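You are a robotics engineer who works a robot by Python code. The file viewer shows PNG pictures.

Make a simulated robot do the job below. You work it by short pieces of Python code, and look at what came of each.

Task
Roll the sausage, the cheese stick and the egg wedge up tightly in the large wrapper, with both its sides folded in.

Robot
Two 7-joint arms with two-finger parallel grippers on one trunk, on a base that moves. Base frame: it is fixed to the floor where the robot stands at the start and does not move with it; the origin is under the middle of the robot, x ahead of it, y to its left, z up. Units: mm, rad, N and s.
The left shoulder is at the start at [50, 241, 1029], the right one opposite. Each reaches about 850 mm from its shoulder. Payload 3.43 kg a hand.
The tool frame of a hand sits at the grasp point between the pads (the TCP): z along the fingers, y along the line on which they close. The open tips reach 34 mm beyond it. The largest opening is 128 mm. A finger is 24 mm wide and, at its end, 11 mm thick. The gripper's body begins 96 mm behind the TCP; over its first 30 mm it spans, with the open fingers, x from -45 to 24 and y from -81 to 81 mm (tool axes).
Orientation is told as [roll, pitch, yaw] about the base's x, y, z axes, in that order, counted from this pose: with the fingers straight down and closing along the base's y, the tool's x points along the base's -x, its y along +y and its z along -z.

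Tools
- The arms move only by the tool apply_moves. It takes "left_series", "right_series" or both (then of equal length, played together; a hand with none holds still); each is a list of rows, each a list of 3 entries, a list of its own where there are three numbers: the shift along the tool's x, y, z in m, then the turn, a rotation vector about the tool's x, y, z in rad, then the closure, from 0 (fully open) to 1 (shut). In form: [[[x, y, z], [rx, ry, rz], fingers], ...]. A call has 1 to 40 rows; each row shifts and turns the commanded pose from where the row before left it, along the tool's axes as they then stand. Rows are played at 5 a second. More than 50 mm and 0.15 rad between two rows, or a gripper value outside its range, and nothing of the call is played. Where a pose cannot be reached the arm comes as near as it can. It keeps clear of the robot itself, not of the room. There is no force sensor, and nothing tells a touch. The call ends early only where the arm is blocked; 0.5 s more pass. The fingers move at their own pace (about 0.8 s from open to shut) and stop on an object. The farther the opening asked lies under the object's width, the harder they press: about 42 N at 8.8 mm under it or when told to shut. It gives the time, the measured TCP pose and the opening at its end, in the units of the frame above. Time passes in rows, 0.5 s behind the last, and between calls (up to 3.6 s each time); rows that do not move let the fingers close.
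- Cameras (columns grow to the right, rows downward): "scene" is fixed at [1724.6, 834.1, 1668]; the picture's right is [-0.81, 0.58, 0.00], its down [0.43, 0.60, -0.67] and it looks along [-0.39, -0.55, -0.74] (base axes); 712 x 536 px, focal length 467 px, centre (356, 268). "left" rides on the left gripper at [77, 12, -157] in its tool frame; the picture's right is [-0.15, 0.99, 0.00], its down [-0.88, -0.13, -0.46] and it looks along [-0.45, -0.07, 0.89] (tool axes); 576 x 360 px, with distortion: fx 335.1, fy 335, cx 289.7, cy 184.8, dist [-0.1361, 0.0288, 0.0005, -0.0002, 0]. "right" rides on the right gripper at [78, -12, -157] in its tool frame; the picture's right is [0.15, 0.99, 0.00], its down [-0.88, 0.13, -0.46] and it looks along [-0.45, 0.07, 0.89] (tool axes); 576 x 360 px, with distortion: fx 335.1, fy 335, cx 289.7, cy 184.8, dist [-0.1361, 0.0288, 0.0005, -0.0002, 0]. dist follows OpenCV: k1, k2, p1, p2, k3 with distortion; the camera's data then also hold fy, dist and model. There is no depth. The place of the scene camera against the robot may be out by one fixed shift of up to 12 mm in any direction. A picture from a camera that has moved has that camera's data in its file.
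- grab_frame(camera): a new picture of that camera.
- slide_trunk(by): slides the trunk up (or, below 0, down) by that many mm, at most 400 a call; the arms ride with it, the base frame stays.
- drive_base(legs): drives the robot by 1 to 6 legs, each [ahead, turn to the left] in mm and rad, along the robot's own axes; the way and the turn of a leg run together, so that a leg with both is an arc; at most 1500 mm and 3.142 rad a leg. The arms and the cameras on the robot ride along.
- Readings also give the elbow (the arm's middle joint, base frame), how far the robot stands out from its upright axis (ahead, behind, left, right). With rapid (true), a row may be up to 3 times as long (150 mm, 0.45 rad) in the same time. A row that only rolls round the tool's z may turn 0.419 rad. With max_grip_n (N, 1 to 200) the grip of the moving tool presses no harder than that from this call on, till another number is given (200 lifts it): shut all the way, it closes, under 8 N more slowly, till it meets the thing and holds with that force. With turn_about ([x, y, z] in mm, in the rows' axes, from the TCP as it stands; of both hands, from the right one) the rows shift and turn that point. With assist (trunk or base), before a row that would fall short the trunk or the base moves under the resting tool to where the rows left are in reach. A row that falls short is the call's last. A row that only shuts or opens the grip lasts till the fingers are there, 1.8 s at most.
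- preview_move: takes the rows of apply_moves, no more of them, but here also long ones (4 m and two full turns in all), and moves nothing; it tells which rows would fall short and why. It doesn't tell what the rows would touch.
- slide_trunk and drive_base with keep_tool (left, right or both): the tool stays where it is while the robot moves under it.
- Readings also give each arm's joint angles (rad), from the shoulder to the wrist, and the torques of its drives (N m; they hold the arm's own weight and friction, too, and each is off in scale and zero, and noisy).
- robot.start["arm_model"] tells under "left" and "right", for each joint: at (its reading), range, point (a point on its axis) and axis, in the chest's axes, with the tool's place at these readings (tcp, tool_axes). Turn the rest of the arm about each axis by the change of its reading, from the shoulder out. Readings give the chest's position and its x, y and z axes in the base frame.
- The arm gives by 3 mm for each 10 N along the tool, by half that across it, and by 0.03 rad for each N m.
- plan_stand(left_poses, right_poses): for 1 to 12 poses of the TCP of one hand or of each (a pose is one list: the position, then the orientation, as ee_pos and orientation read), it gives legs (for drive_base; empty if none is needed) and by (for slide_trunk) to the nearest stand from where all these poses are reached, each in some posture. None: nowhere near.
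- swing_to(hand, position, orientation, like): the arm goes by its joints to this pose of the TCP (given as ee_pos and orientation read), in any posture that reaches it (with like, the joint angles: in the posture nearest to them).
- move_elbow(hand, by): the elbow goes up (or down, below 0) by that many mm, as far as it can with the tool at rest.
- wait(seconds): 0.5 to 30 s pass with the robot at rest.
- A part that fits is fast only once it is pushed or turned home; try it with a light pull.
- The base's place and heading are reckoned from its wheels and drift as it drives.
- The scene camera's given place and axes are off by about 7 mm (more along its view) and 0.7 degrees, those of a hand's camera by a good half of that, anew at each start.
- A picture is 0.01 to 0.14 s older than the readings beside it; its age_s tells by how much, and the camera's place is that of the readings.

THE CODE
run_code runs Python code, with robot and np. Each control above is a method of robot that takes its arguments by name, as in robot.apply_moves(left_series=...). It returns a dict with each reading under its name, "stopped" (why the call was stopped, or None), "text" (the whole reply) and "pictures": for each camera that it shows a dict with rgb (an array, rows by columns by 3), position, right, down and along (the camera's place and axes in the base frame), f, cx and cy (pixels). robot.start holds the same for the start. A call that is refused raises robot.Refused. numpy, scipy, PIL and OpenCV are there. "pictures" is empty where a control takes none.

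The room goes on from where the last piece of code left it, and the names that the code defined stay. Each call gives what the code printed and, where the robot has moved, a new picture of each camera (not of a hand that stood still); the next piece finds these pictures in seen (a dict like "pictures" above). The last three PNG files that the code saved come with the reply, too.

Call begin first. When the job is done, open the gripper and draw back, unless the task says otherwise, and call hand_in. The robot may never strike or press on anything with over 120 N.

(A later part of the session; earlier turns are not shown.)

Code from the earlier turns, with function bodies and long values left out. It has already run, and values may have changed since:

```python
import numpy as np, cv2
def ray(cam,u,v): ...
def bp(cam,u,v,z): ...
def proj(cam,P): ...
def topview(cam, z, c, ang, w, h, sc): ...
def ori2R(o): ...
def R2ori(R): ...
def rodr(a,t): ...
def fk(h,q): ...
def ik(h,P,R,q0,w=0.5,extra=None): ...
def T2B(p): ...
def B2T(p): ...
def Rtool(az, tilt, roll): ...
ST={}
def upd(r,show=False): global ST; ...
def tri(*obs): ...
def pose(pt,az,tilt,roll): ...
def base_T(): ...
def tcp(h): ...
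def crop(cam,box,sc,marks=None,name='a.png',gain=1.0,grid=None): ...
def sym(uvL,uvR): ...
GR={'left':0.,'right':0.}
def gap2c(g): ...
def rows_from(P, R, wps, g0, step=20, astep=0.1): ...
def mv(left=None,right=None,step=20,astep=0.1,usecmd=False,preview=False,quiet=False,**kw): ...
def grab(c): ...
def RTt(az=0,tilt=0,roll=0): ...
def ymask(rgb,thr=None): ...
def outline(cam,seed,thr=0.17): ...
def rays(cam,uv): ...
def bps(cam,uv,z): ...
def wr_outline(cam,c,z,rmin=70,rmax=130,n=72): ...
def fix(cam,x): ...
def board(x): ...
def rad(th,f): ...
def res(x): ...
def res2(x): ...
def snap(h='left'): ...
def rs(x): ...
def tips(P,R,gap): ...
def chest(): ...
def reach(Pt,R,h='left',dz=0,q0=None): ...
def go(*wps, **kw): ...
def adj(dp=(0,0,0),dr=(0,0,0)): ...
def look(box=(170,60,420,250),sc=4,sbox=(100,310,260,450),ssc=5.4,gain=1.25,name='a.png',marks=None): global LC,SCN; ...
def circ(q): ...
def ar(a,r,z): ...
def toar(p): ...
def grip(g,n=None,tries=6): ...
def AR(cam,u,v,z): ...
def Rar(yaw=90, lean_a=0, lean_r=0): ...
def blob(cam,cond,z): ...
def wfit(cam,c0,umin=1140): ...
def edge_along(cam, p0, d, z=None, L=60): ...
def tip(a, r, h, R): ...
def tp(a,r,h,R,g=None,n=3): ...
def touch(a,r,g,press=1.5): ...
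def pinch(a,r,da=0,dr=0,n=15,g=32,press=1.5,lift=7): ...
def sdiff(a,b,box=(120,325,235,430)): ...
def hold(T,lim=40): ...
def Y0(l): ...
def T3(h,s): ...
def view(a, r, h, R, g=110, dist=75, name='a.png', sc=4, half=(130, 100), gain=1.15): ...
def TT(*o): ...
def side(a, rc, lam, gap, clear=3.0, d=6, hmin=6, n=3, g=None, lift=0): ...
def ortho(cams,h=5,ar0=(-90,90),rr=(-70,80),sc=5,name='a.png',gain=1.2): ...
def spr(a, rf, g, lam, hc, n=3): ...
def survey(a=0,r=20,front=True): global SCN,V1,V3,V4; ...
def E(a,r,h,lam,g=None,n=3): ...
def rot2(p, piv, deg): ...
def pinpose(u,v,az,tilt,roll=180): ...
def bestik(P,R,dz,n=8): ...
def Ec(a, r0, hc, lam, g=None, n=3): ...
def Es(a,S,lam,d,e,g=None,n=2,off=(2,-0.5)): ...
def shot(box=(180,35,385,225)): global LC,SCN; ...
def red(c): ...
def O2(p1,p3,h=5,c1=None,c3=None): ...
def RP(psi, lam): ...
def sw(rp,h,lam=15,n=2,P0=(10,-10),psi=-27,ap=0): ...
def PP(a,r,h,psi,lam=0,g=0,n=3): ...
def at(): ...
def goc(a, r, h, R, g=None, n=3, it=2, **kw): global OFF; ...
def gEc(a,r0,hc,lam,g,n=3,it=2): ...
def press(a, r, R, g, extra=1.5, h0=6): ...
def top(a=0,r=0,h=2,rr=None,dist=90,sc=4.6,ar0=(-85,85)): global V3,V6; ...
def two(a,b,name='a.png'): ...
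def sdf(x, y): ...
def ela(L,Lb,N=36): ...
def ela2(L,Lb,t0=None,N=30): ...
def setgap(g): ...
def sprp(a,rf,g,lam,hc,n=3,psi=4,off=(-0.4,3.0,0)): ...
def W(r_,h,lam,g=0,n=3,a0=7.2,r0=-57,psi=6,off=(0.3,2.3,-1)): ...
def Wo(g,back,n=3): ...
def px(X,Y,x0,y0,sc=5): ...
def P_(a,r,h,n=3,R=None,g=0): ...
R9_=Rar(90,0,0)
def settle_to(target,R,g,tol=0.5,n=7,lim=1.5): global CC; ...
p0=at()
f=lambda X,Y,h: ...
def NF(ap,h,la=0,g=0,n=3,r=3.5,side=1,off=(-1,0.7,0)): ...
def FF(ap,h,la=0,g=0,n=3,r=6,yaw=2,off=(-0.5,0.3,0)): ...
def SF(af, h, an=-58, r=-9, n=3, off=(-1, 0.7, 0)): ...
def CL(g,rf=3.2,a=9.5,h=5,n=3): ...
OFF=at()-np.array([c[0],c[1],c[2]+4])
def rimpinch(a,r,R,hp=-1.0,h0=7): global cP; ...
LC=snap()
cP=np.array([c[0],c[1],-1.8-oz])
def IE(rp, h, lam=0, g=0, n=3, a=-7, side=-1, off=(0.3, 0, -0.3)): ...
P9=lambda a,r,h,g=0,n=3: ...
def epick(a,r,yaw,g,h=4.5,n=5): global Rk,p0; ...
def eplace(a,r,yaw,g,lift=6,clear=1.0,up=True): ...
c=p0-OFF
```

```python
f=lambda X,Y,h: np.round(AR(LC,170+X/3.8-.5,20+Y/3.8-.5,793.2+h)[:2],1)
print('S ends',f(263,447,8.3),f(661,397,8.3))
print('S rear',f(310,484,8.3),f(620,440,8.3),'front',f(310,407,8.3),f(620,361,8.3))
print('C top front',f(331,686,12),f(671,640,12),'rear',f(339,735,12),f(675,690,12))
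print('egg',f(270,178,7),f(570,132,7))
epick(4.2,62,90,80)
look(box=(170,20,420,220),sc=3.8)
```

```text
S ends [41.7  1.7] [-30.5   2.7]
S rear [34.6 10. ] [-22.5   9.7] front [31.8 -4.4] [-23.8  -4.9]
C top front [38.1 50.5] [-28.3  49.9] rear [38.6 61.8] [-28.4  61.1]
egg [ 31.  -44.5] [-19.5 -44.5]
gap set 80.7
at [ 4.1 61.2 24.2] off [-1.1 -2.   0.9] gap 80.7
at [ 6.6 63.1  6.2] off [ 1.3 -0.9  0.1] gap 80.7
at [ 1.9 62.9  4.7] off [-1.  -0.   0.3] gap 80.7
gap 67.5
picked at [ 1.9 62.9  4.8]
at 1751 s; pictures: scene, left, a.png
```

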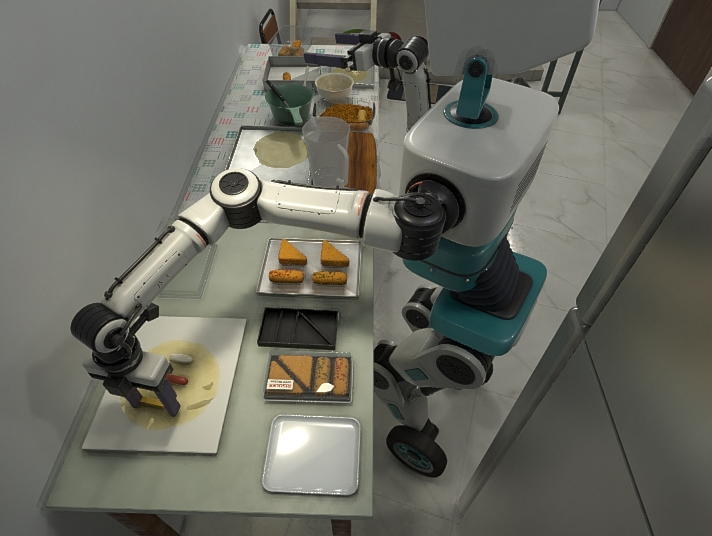

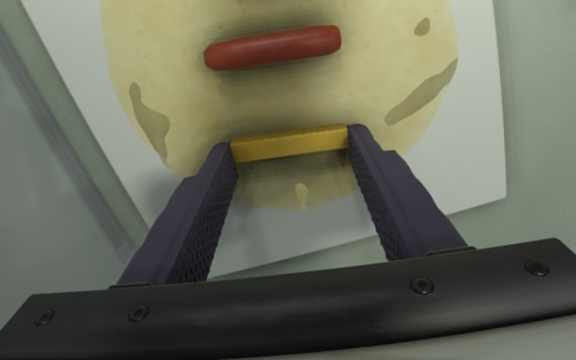

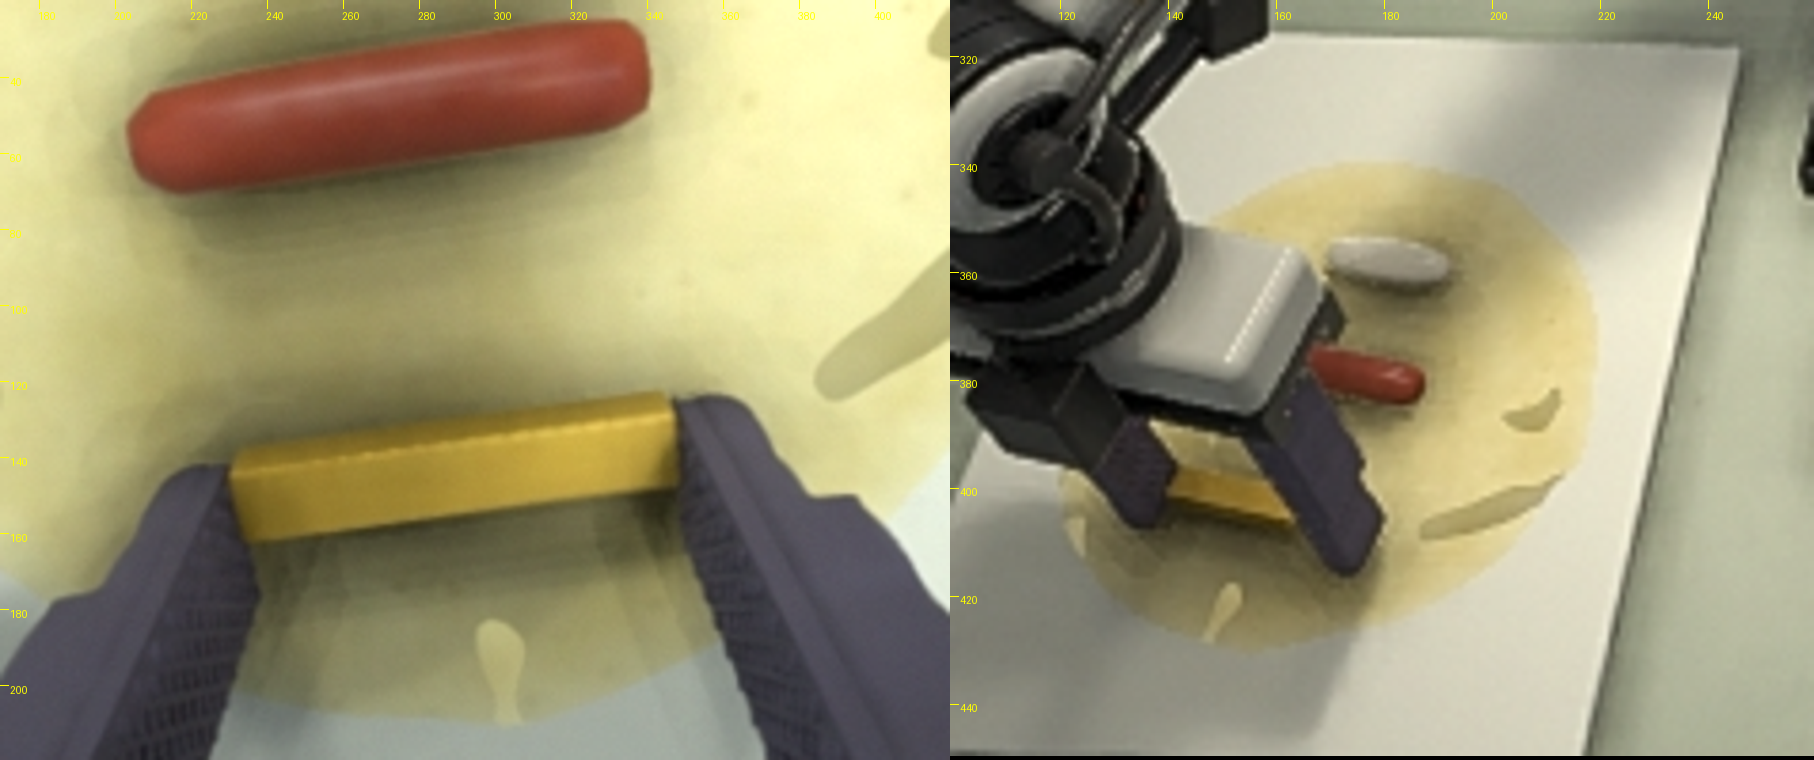

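```python
c=p0-OFF
go(tp(c[0],c[1],c[2]+6,Rk,0,3),quiet=True)
goc(3.5,28,p0[2]+5,R9_,0,n=5)
goc(3.5,24.5,p0[2]+3,R9_,0,n=3,it=1)
settle_to([3.5,23.0,p0[2]+0.8],R9_,0,lim=1.0)
look(box=(170,40,420,240),sc=3.8)
```

```text
at [ 3.4 27.4 10.1] off [ 0.6 -1.5  0.7] gap 67.5
at [ 1.9 24.4  5.7] off [-1.  -1.6 -1.4] gap 67.5
settled [ 1.9 24.4  5.7]
at 1754 s; pictures: scene, left, a.png
```

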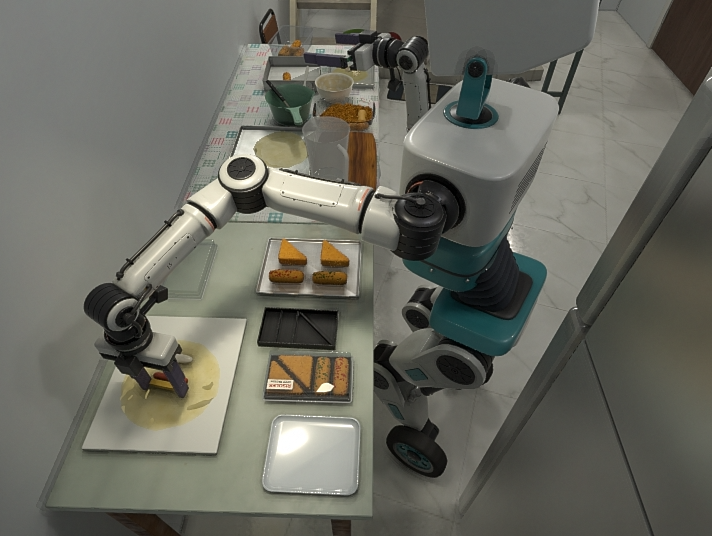

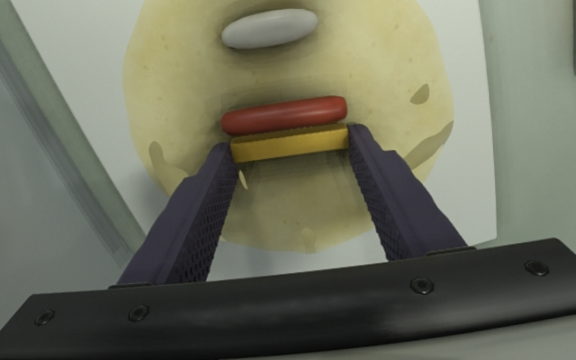

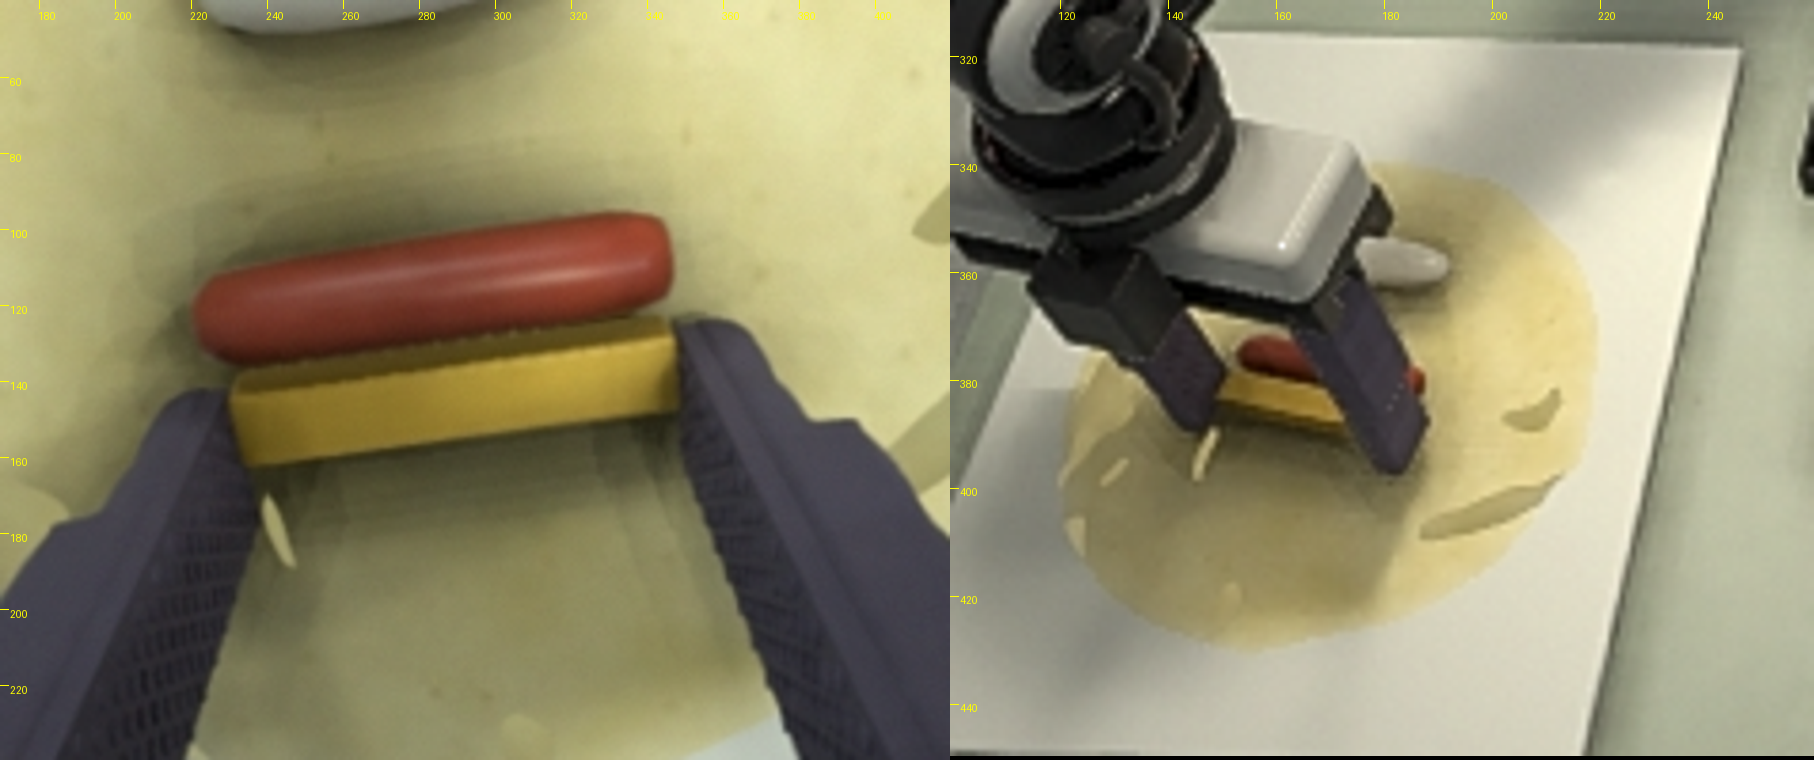

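```python
c=at()-OFF
go(tp(c[0]+1.3,c[1]-1.4,c[2]+0.3,R9_,0,3),quiet=True);print(at());pC=at()
setgap(80)
go(tp(c[0]+1,c[1]+2,40,R9_,80,4),quiet=True)
look(box=(170,20,420,220),sc=3.8,name='b.png')
epick(4.5,-38.5,90,64,h=4.0,n=3)
c=p0-OFF
go(tp(c[0],c[1],c[2]+24,R9_,0,4),quiet=True)
goc(3.5,21,p0[2]+19,R9_,0,n=5)
look(box=(170,40,420,240),sc=3.8)
```

```text
[ 4.2 24.   6.1]
gap set 80.6
gap set 64.1
at [  4.3 -39.   25.2] off [-1.2 -2.1 -0.2] gap 64.1
at [  4.2 -38.    5.6] off [-1.5 -1.6 -1.1] gap 64.1
at [  4.9 -37.4   4.4] off [-1.1 -0.5 -0.7] gap 64.1
gap 50.7
picked at [  5.  -37.6   4.4]
at [ 4.4 21.2 23.8] off [-1.2 -0.5 -1. ] gap 50.7
at 1769 s; pictures: scene, left, b.png, a.png
```

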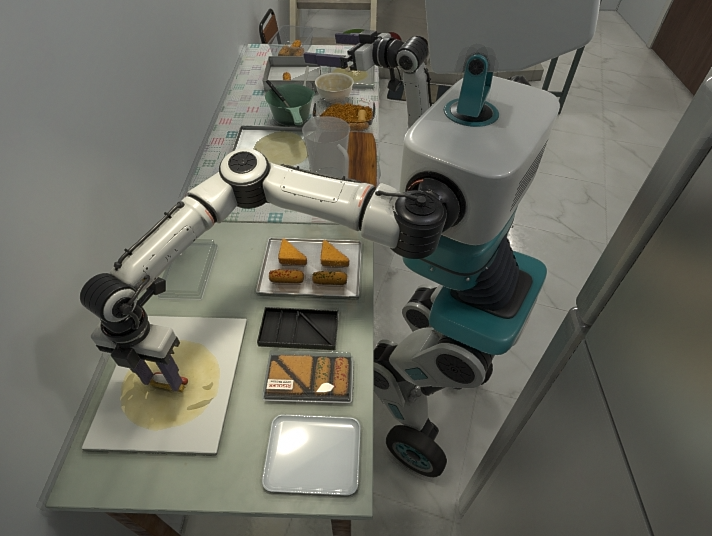

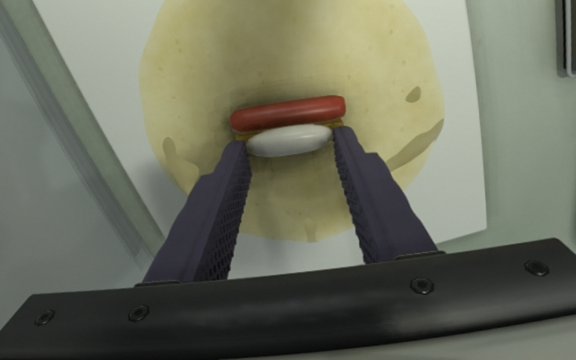

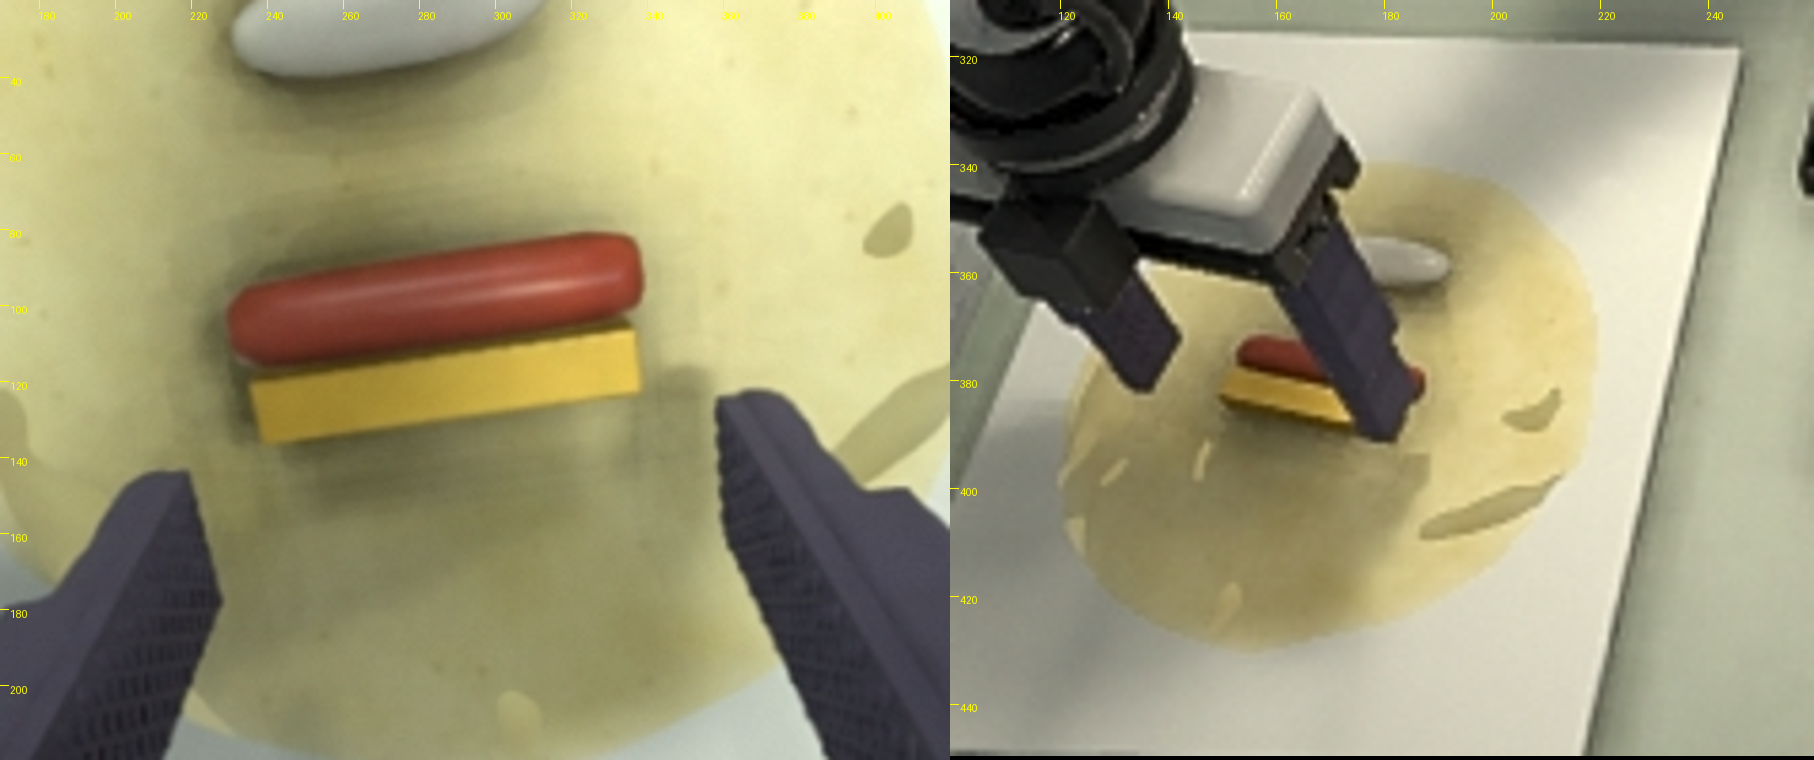

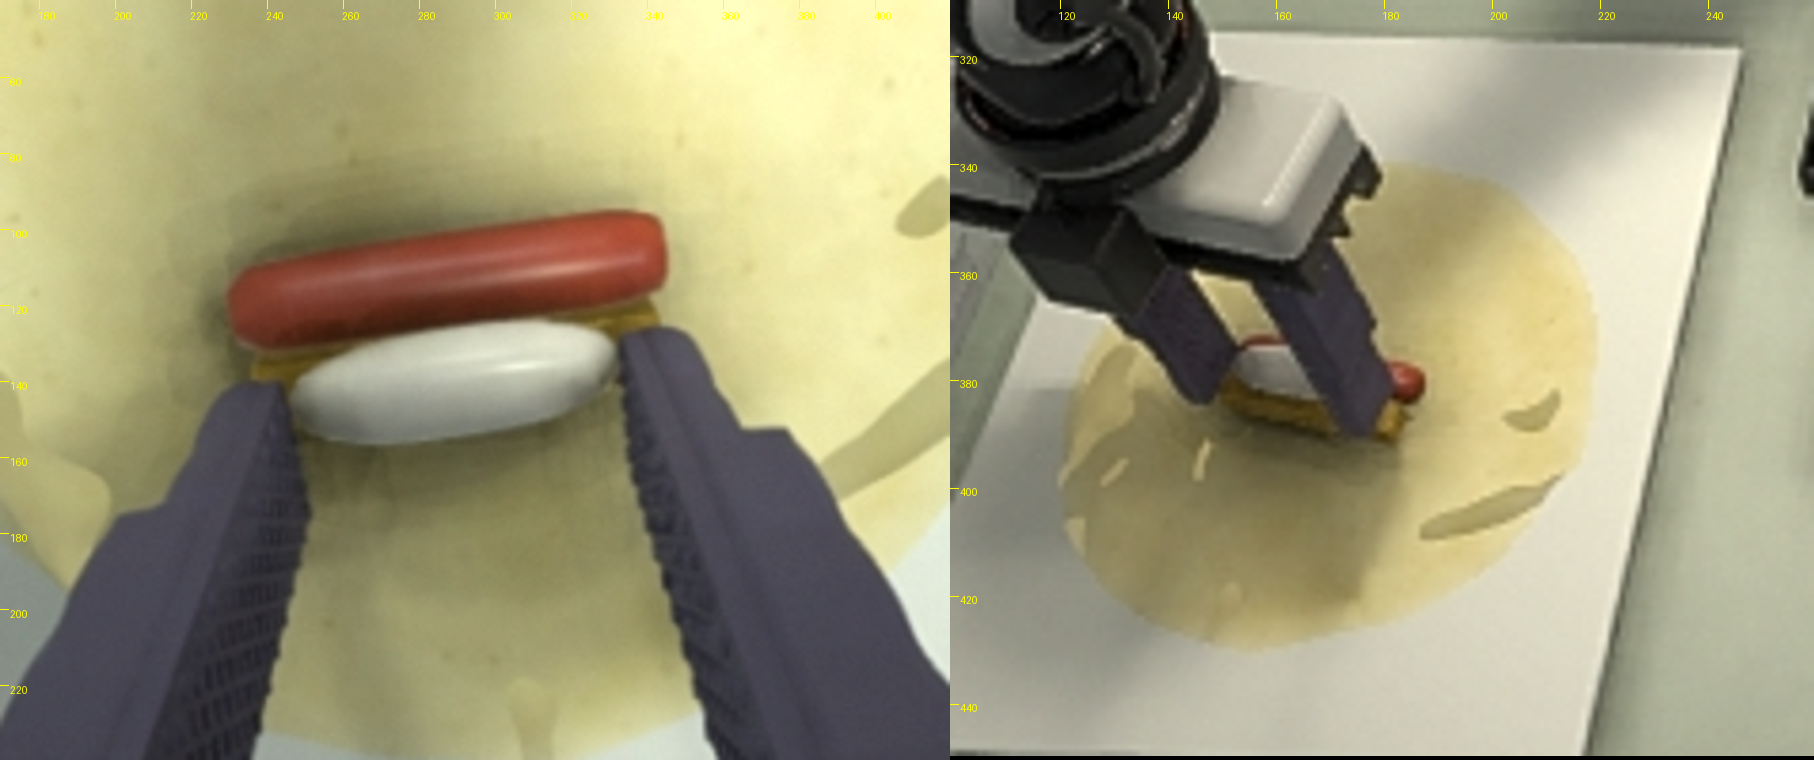

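```python
print(AR(LC,170+292/3.8,40+405/3.8,793.2+26.4)[:2],AR(LC,170+617/3.8,40+355/3.8,793.2+26.4)[:2])
goc(3.7,23,19.5,R9_,0,n=3,it=1)
settle_to([3.7,23,16.1],R9_,0,lim=1.0,n=8)
look(box=(170,40,420,240),sc=3.8,name='b.png')
upd(robot.apply_moves(left_series=[[[0,0,0],[0,0,0],gap2c(g)] for g in (56,58,60,62,62)],max_grip_n=10));GR['left']=gap2c(62);print(ST['left_finger_gap'])
setgap(64)
go(tp(CC[0],CC[1]+1,45,R9_,64,4),quiet=True)
look(box=(170,20,420,220),sc=3.8)
```

```text
[29.77 11.65] [-20.24  10.84]
at [ 4.4 22.3 21.8] off [-0.5 -1.2  1.3] gap 50.7
settled [ 3.6 23.2 16. ]
64.6
gap set 63.7
at 1778 s; pictures: scene, left, b.png, a.png
```

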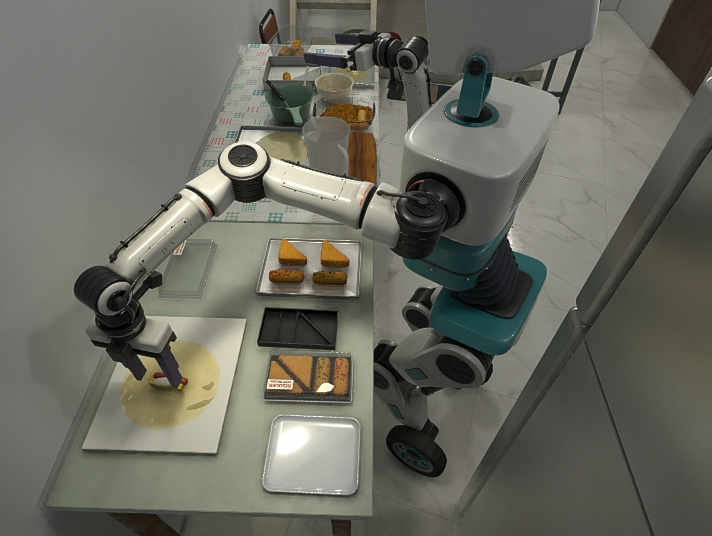

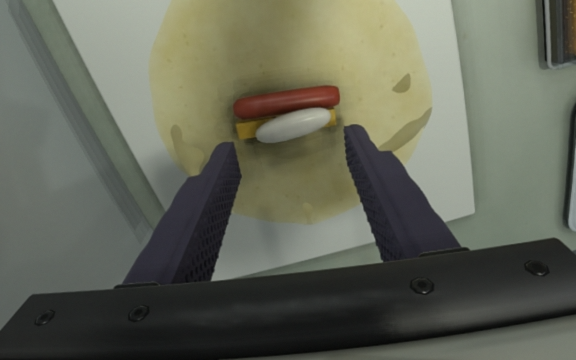

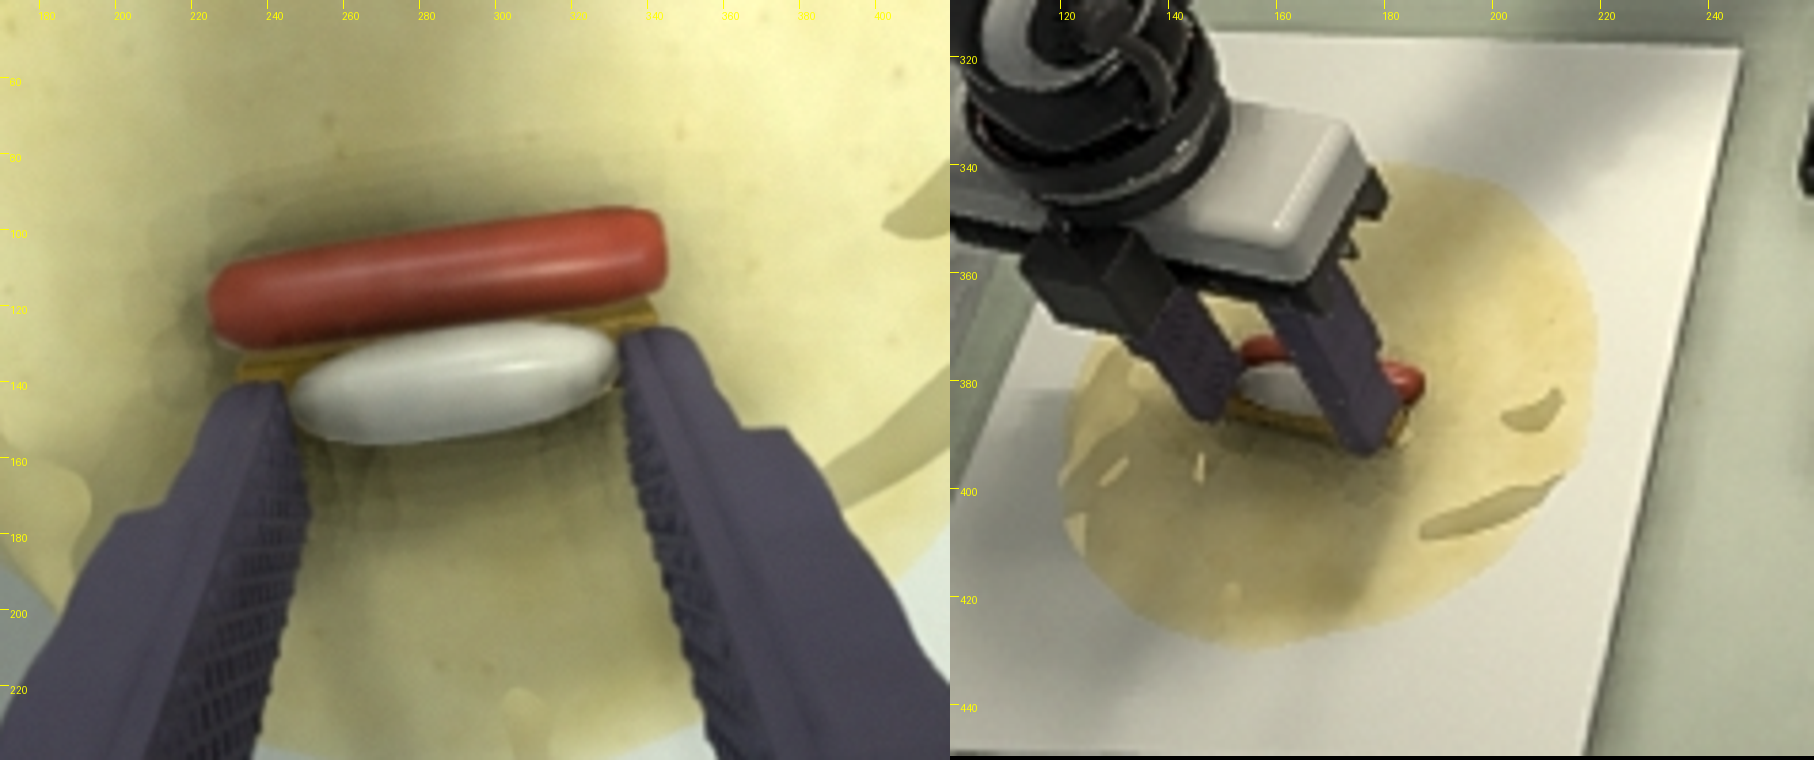

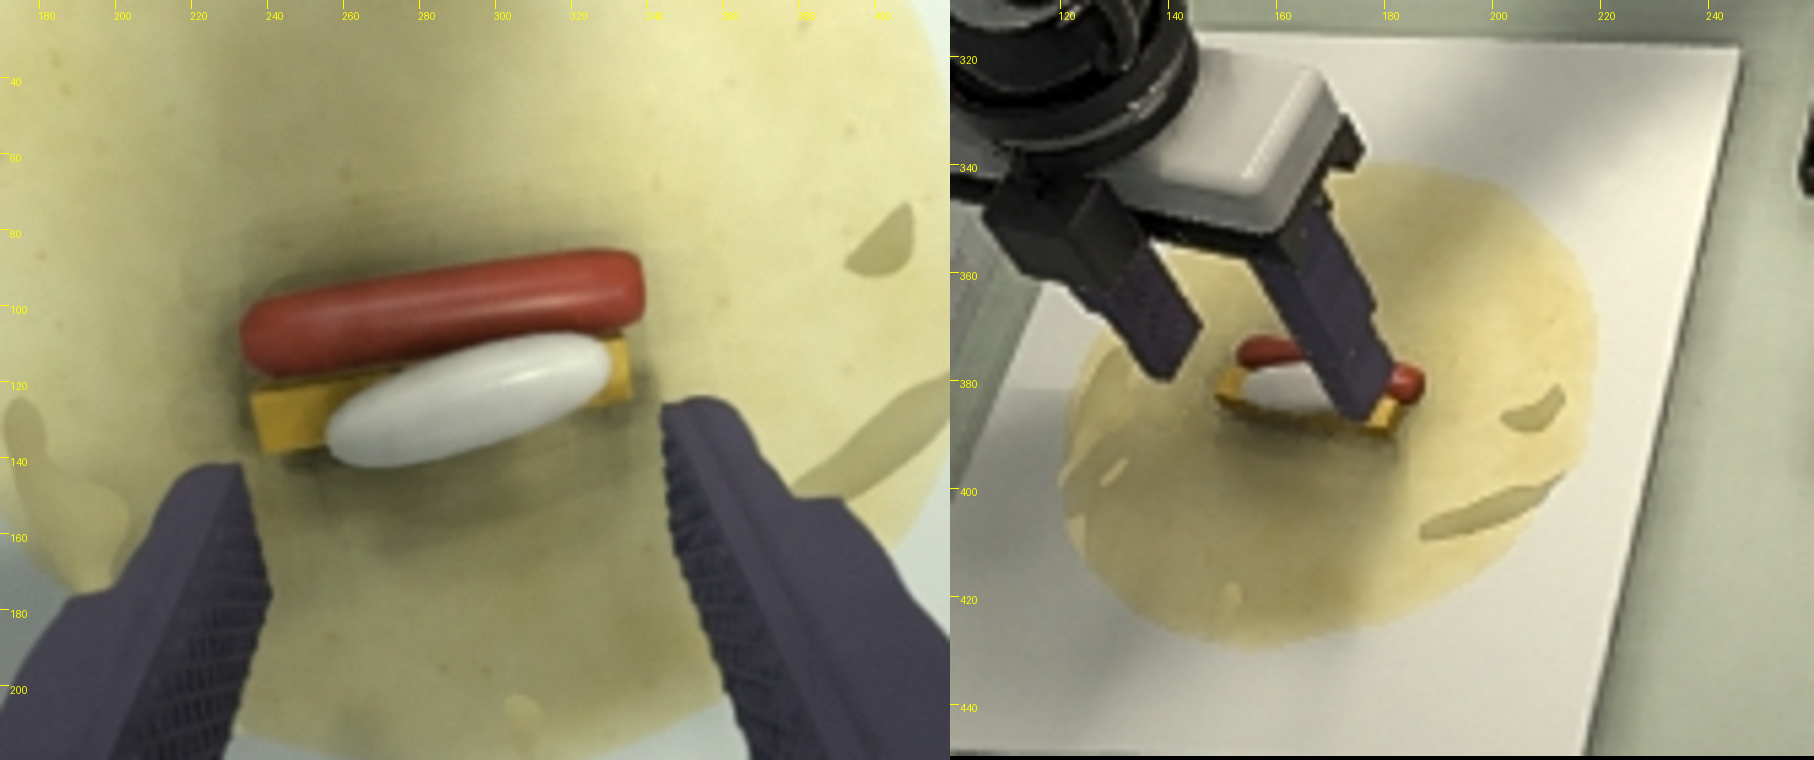

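```python
go(tp(4,12,95,R9_,60,3),quiet=True)
go(tp(4,12,95,Y0(0),46,3),quiet=True,astep=0.14)
setgap(44)
goc(4,14,32,Y0(0),44,n=4)
goc(4,14,5,Y0(0),44,n=5,it=2);oC=OFF.copy()
look(box=(170,40,420,240),sc=3.6,name='b.png')
go(CL(39,-7,4,5),CL(35,-6,4,5),CL(31,-5.5,4,5),CL(31,-5.5,4,5,n=2),quiet=True,max_grip_n=4);print(at(),ST['left_finger_gap'])
look(box=(170,40,420,240),sc=3.6)
```

```text
gap set 43.8
at [ 4.7 14.  32.3] off [ 0.1 -2.4 -0.2] gap 43.8
at [ 4.4 14.1  4.7] off [-0.6 -2.3 -0.6] gap 43.8
[ 4.9 11.5  6.3] 30.8
at 1789 s; pictures: scene, left, b.png, a.png
```

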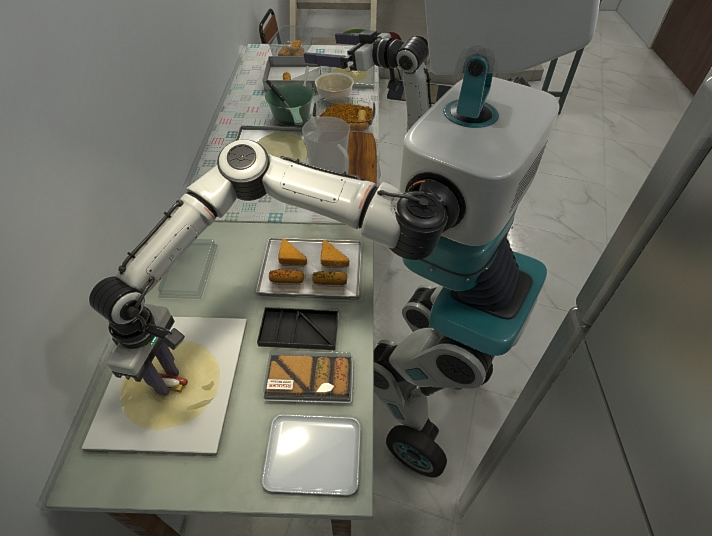

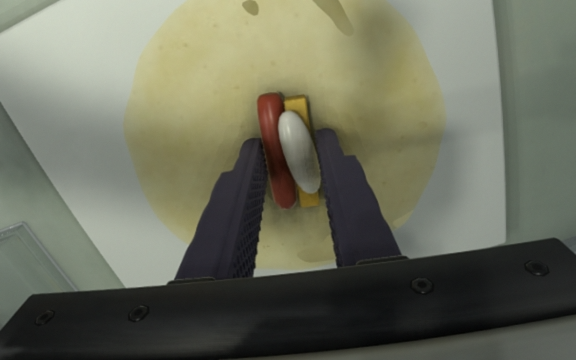

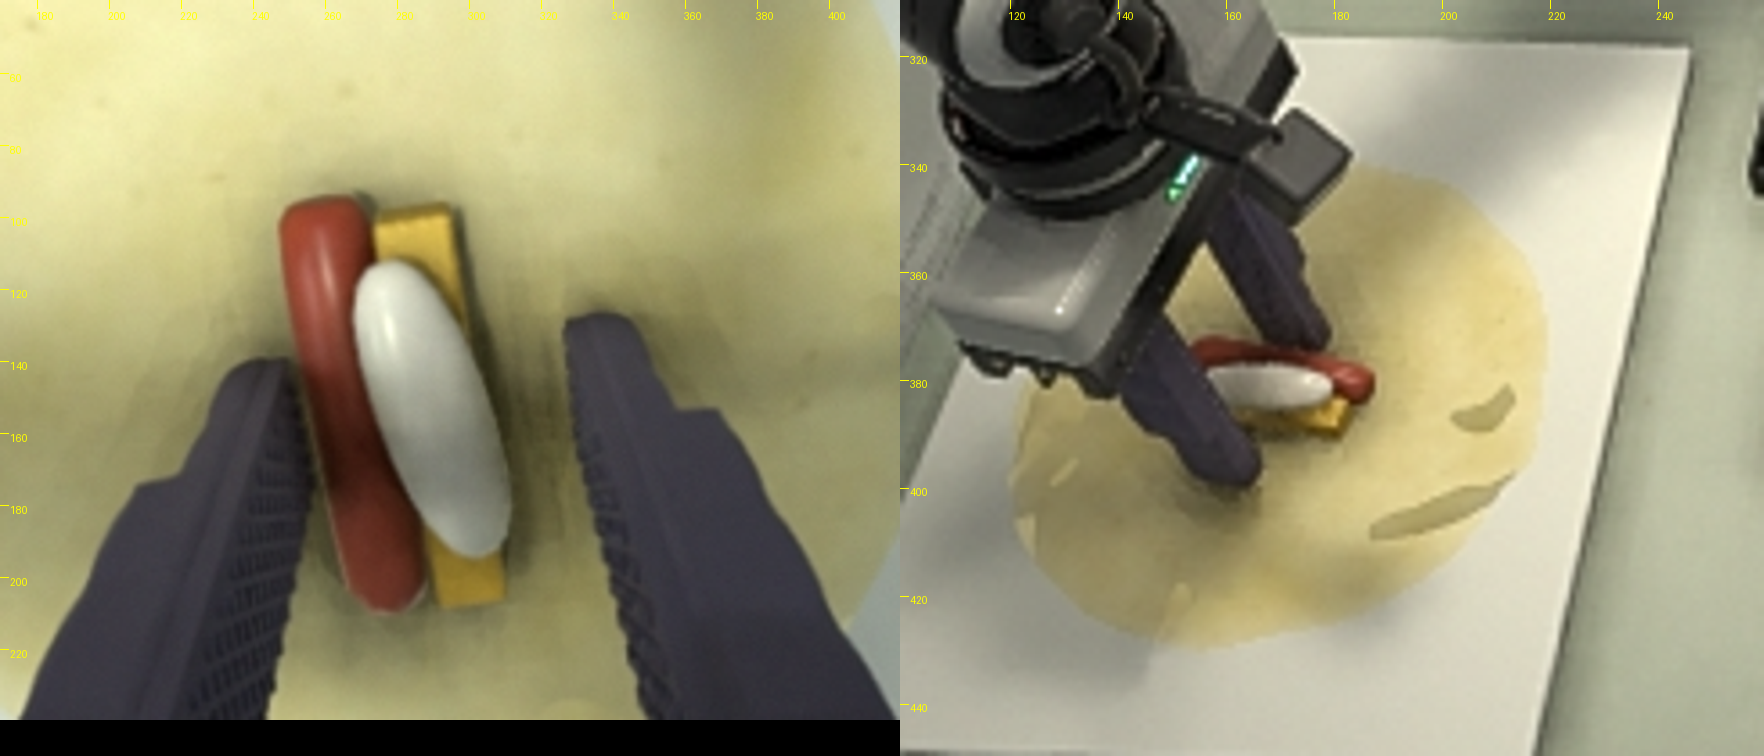

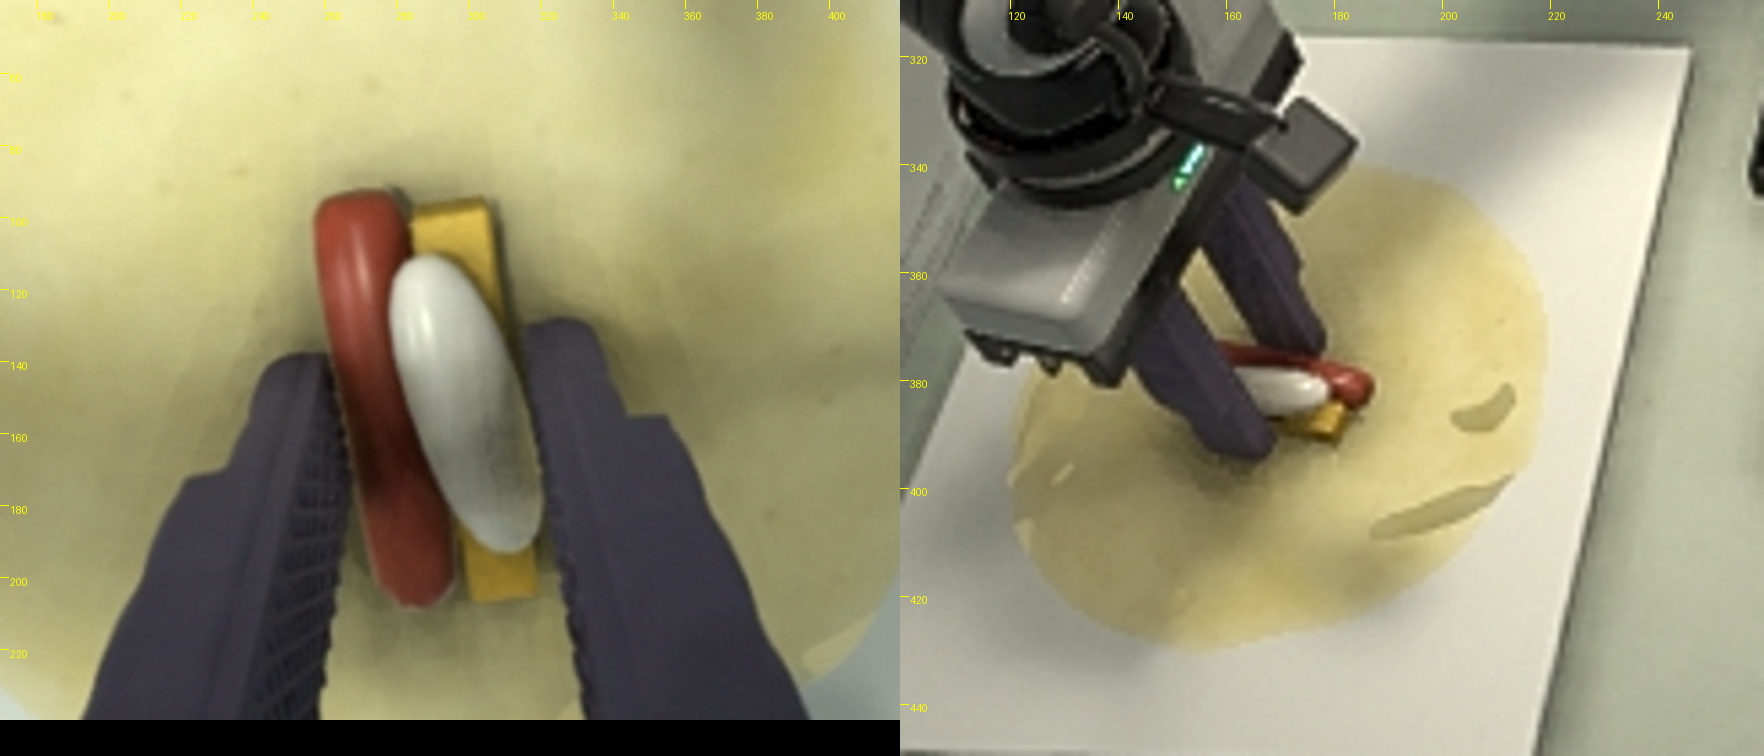

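```python
go(CL(26.5,-5,3.5,4.5),CL(26.5,-5,3.5,4.5,n=4),quiet=True,max_grip_n=2.5);print(at(),ST['left_finger_gap'])
look(box=(170,40,420,240),sc=3.6,name='b.png')
upd(robot.apply_moves(left_series=[[[0,0,0],[0,0,0],gap2c(g)] for g in (31,33,35,37,37,37)],max_grip_n=10));GR['left']=gap2c(37);print(ST['left_finger_gap'])
c=at()-OFF
go(tp(c[0],c[1],14,Y0(0),37,3),tp(c[0],c[1],55,Y0(0),37,4),quiet=True)
go(tp(15,10,60,Y0(0),60,3),quiet=True,max_grip_n=200)
upd(robot.wait(seconds=2))
look(box=(170,20,420,220),sc=3.6)
```

```text
[5.2 9.2 6. ] 27.5
39.6
at 1798 s; pictures: scene, left, b.png, a.png
```

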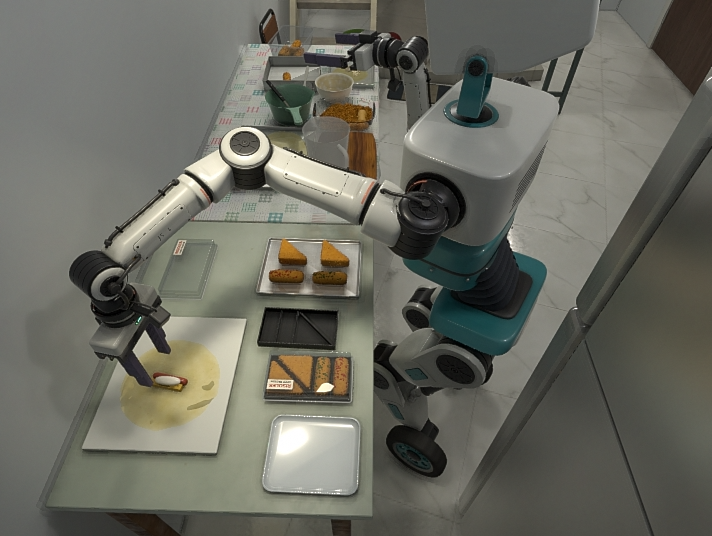

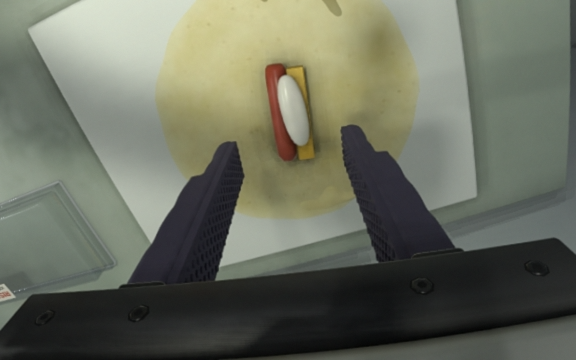

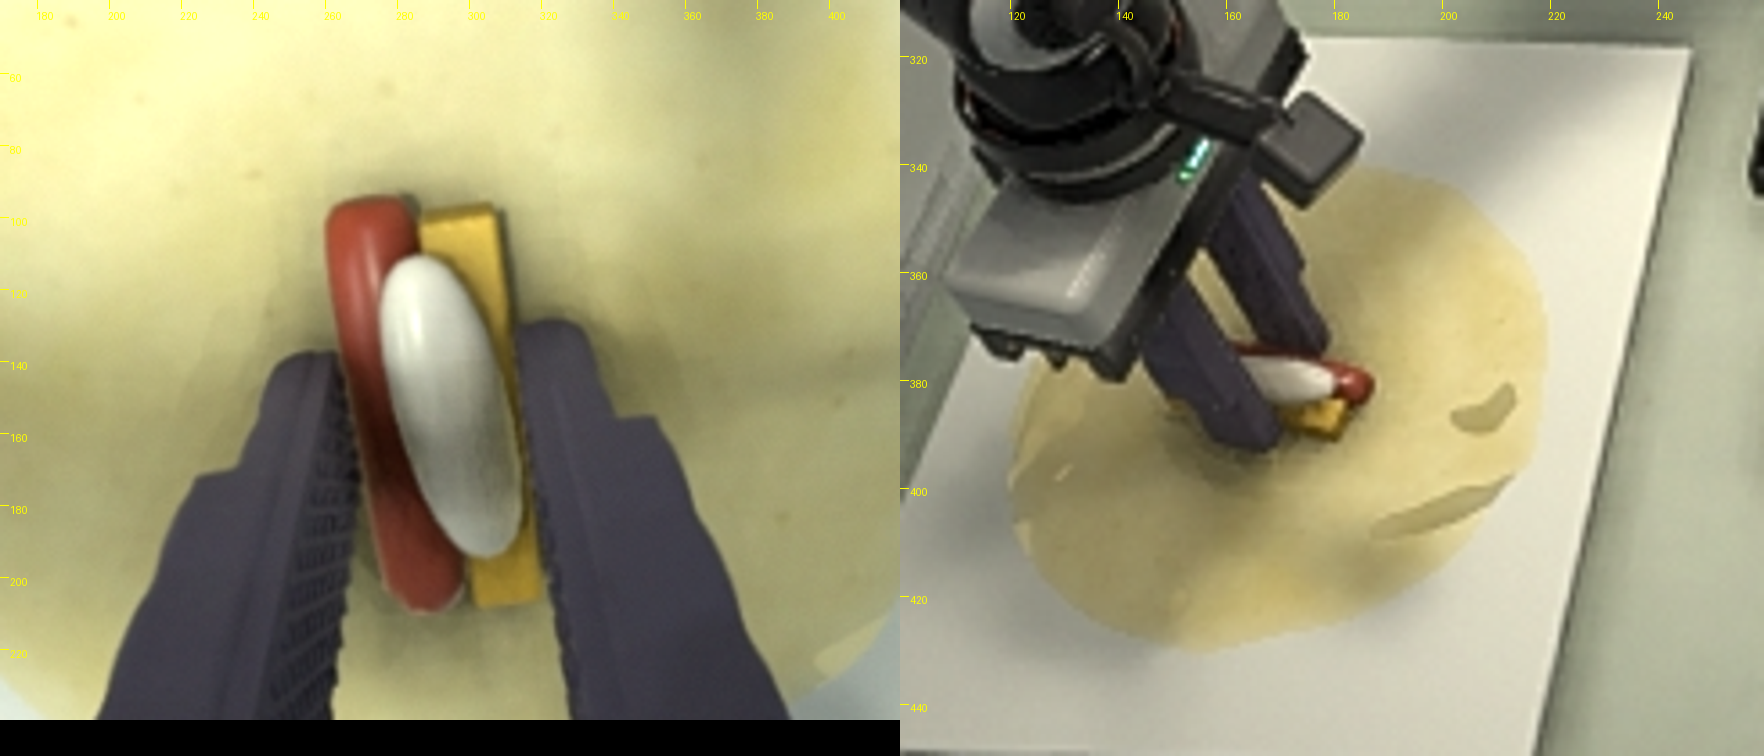

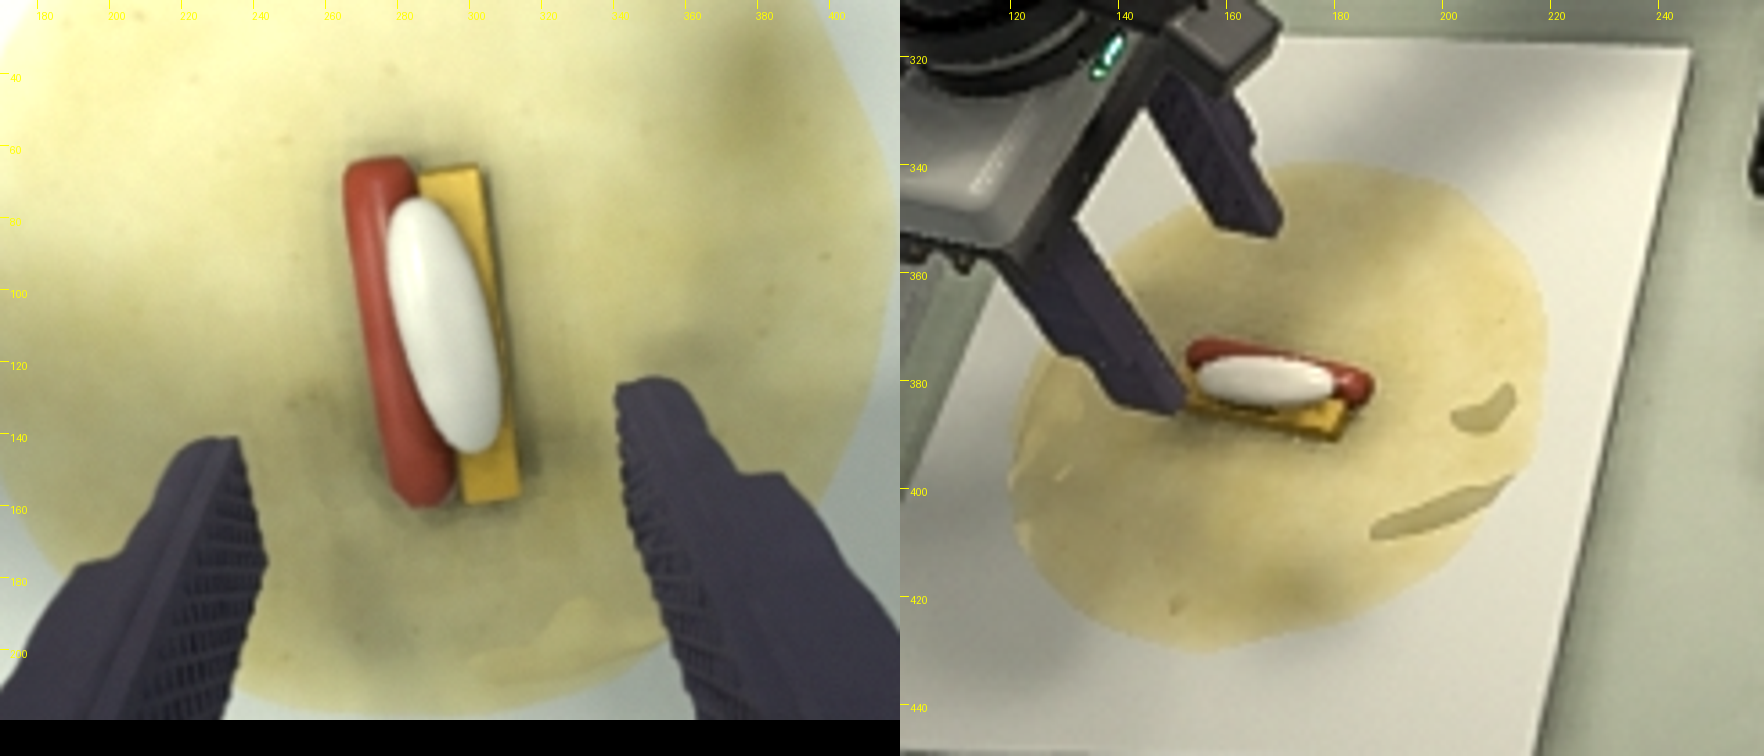

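```python
Rn=Rar(0,-4,0)
go(tp(-60,6,60,Rn,30,4),tp(-96,6,40,Rn,23,3),quiet=True)
setgap(23)
goc(-96,6,22,Rn,23,n=4,it=1)
LC=snap()
ortho([LC],h=1,rr=(-50,60),ar0=(-125,-45),sc=6,name='b.png')
rimpinch(-96,6,Rn,hp=-1.8)
go(tp(cP[0]+2,cP[1],cP[2]+13,Rn,0,3),quiet=True);print(at(),ST['left_finger_gap'])
look(box=(170,60,420,260),sc=3.6)
```

```text
gap set 23.3
at [-96.3   7.2  21.9] off [-0.9 -1.1 -0.7] gap 23.3
at [-95.9   5.8   7. ] off [-0.8 -1.3 -0.7] gap 23.3
3 [-96.3   6.5   4.3]
1 [-96.7   7.1   1.8]
-1.8 [-96.5   6.2   1.5]
[-94.6   7.    0.3] 0.2
[-93.1   6.   11.3] 0.2
at 1809 s; pictures: scene, left, b.png, a.png
```

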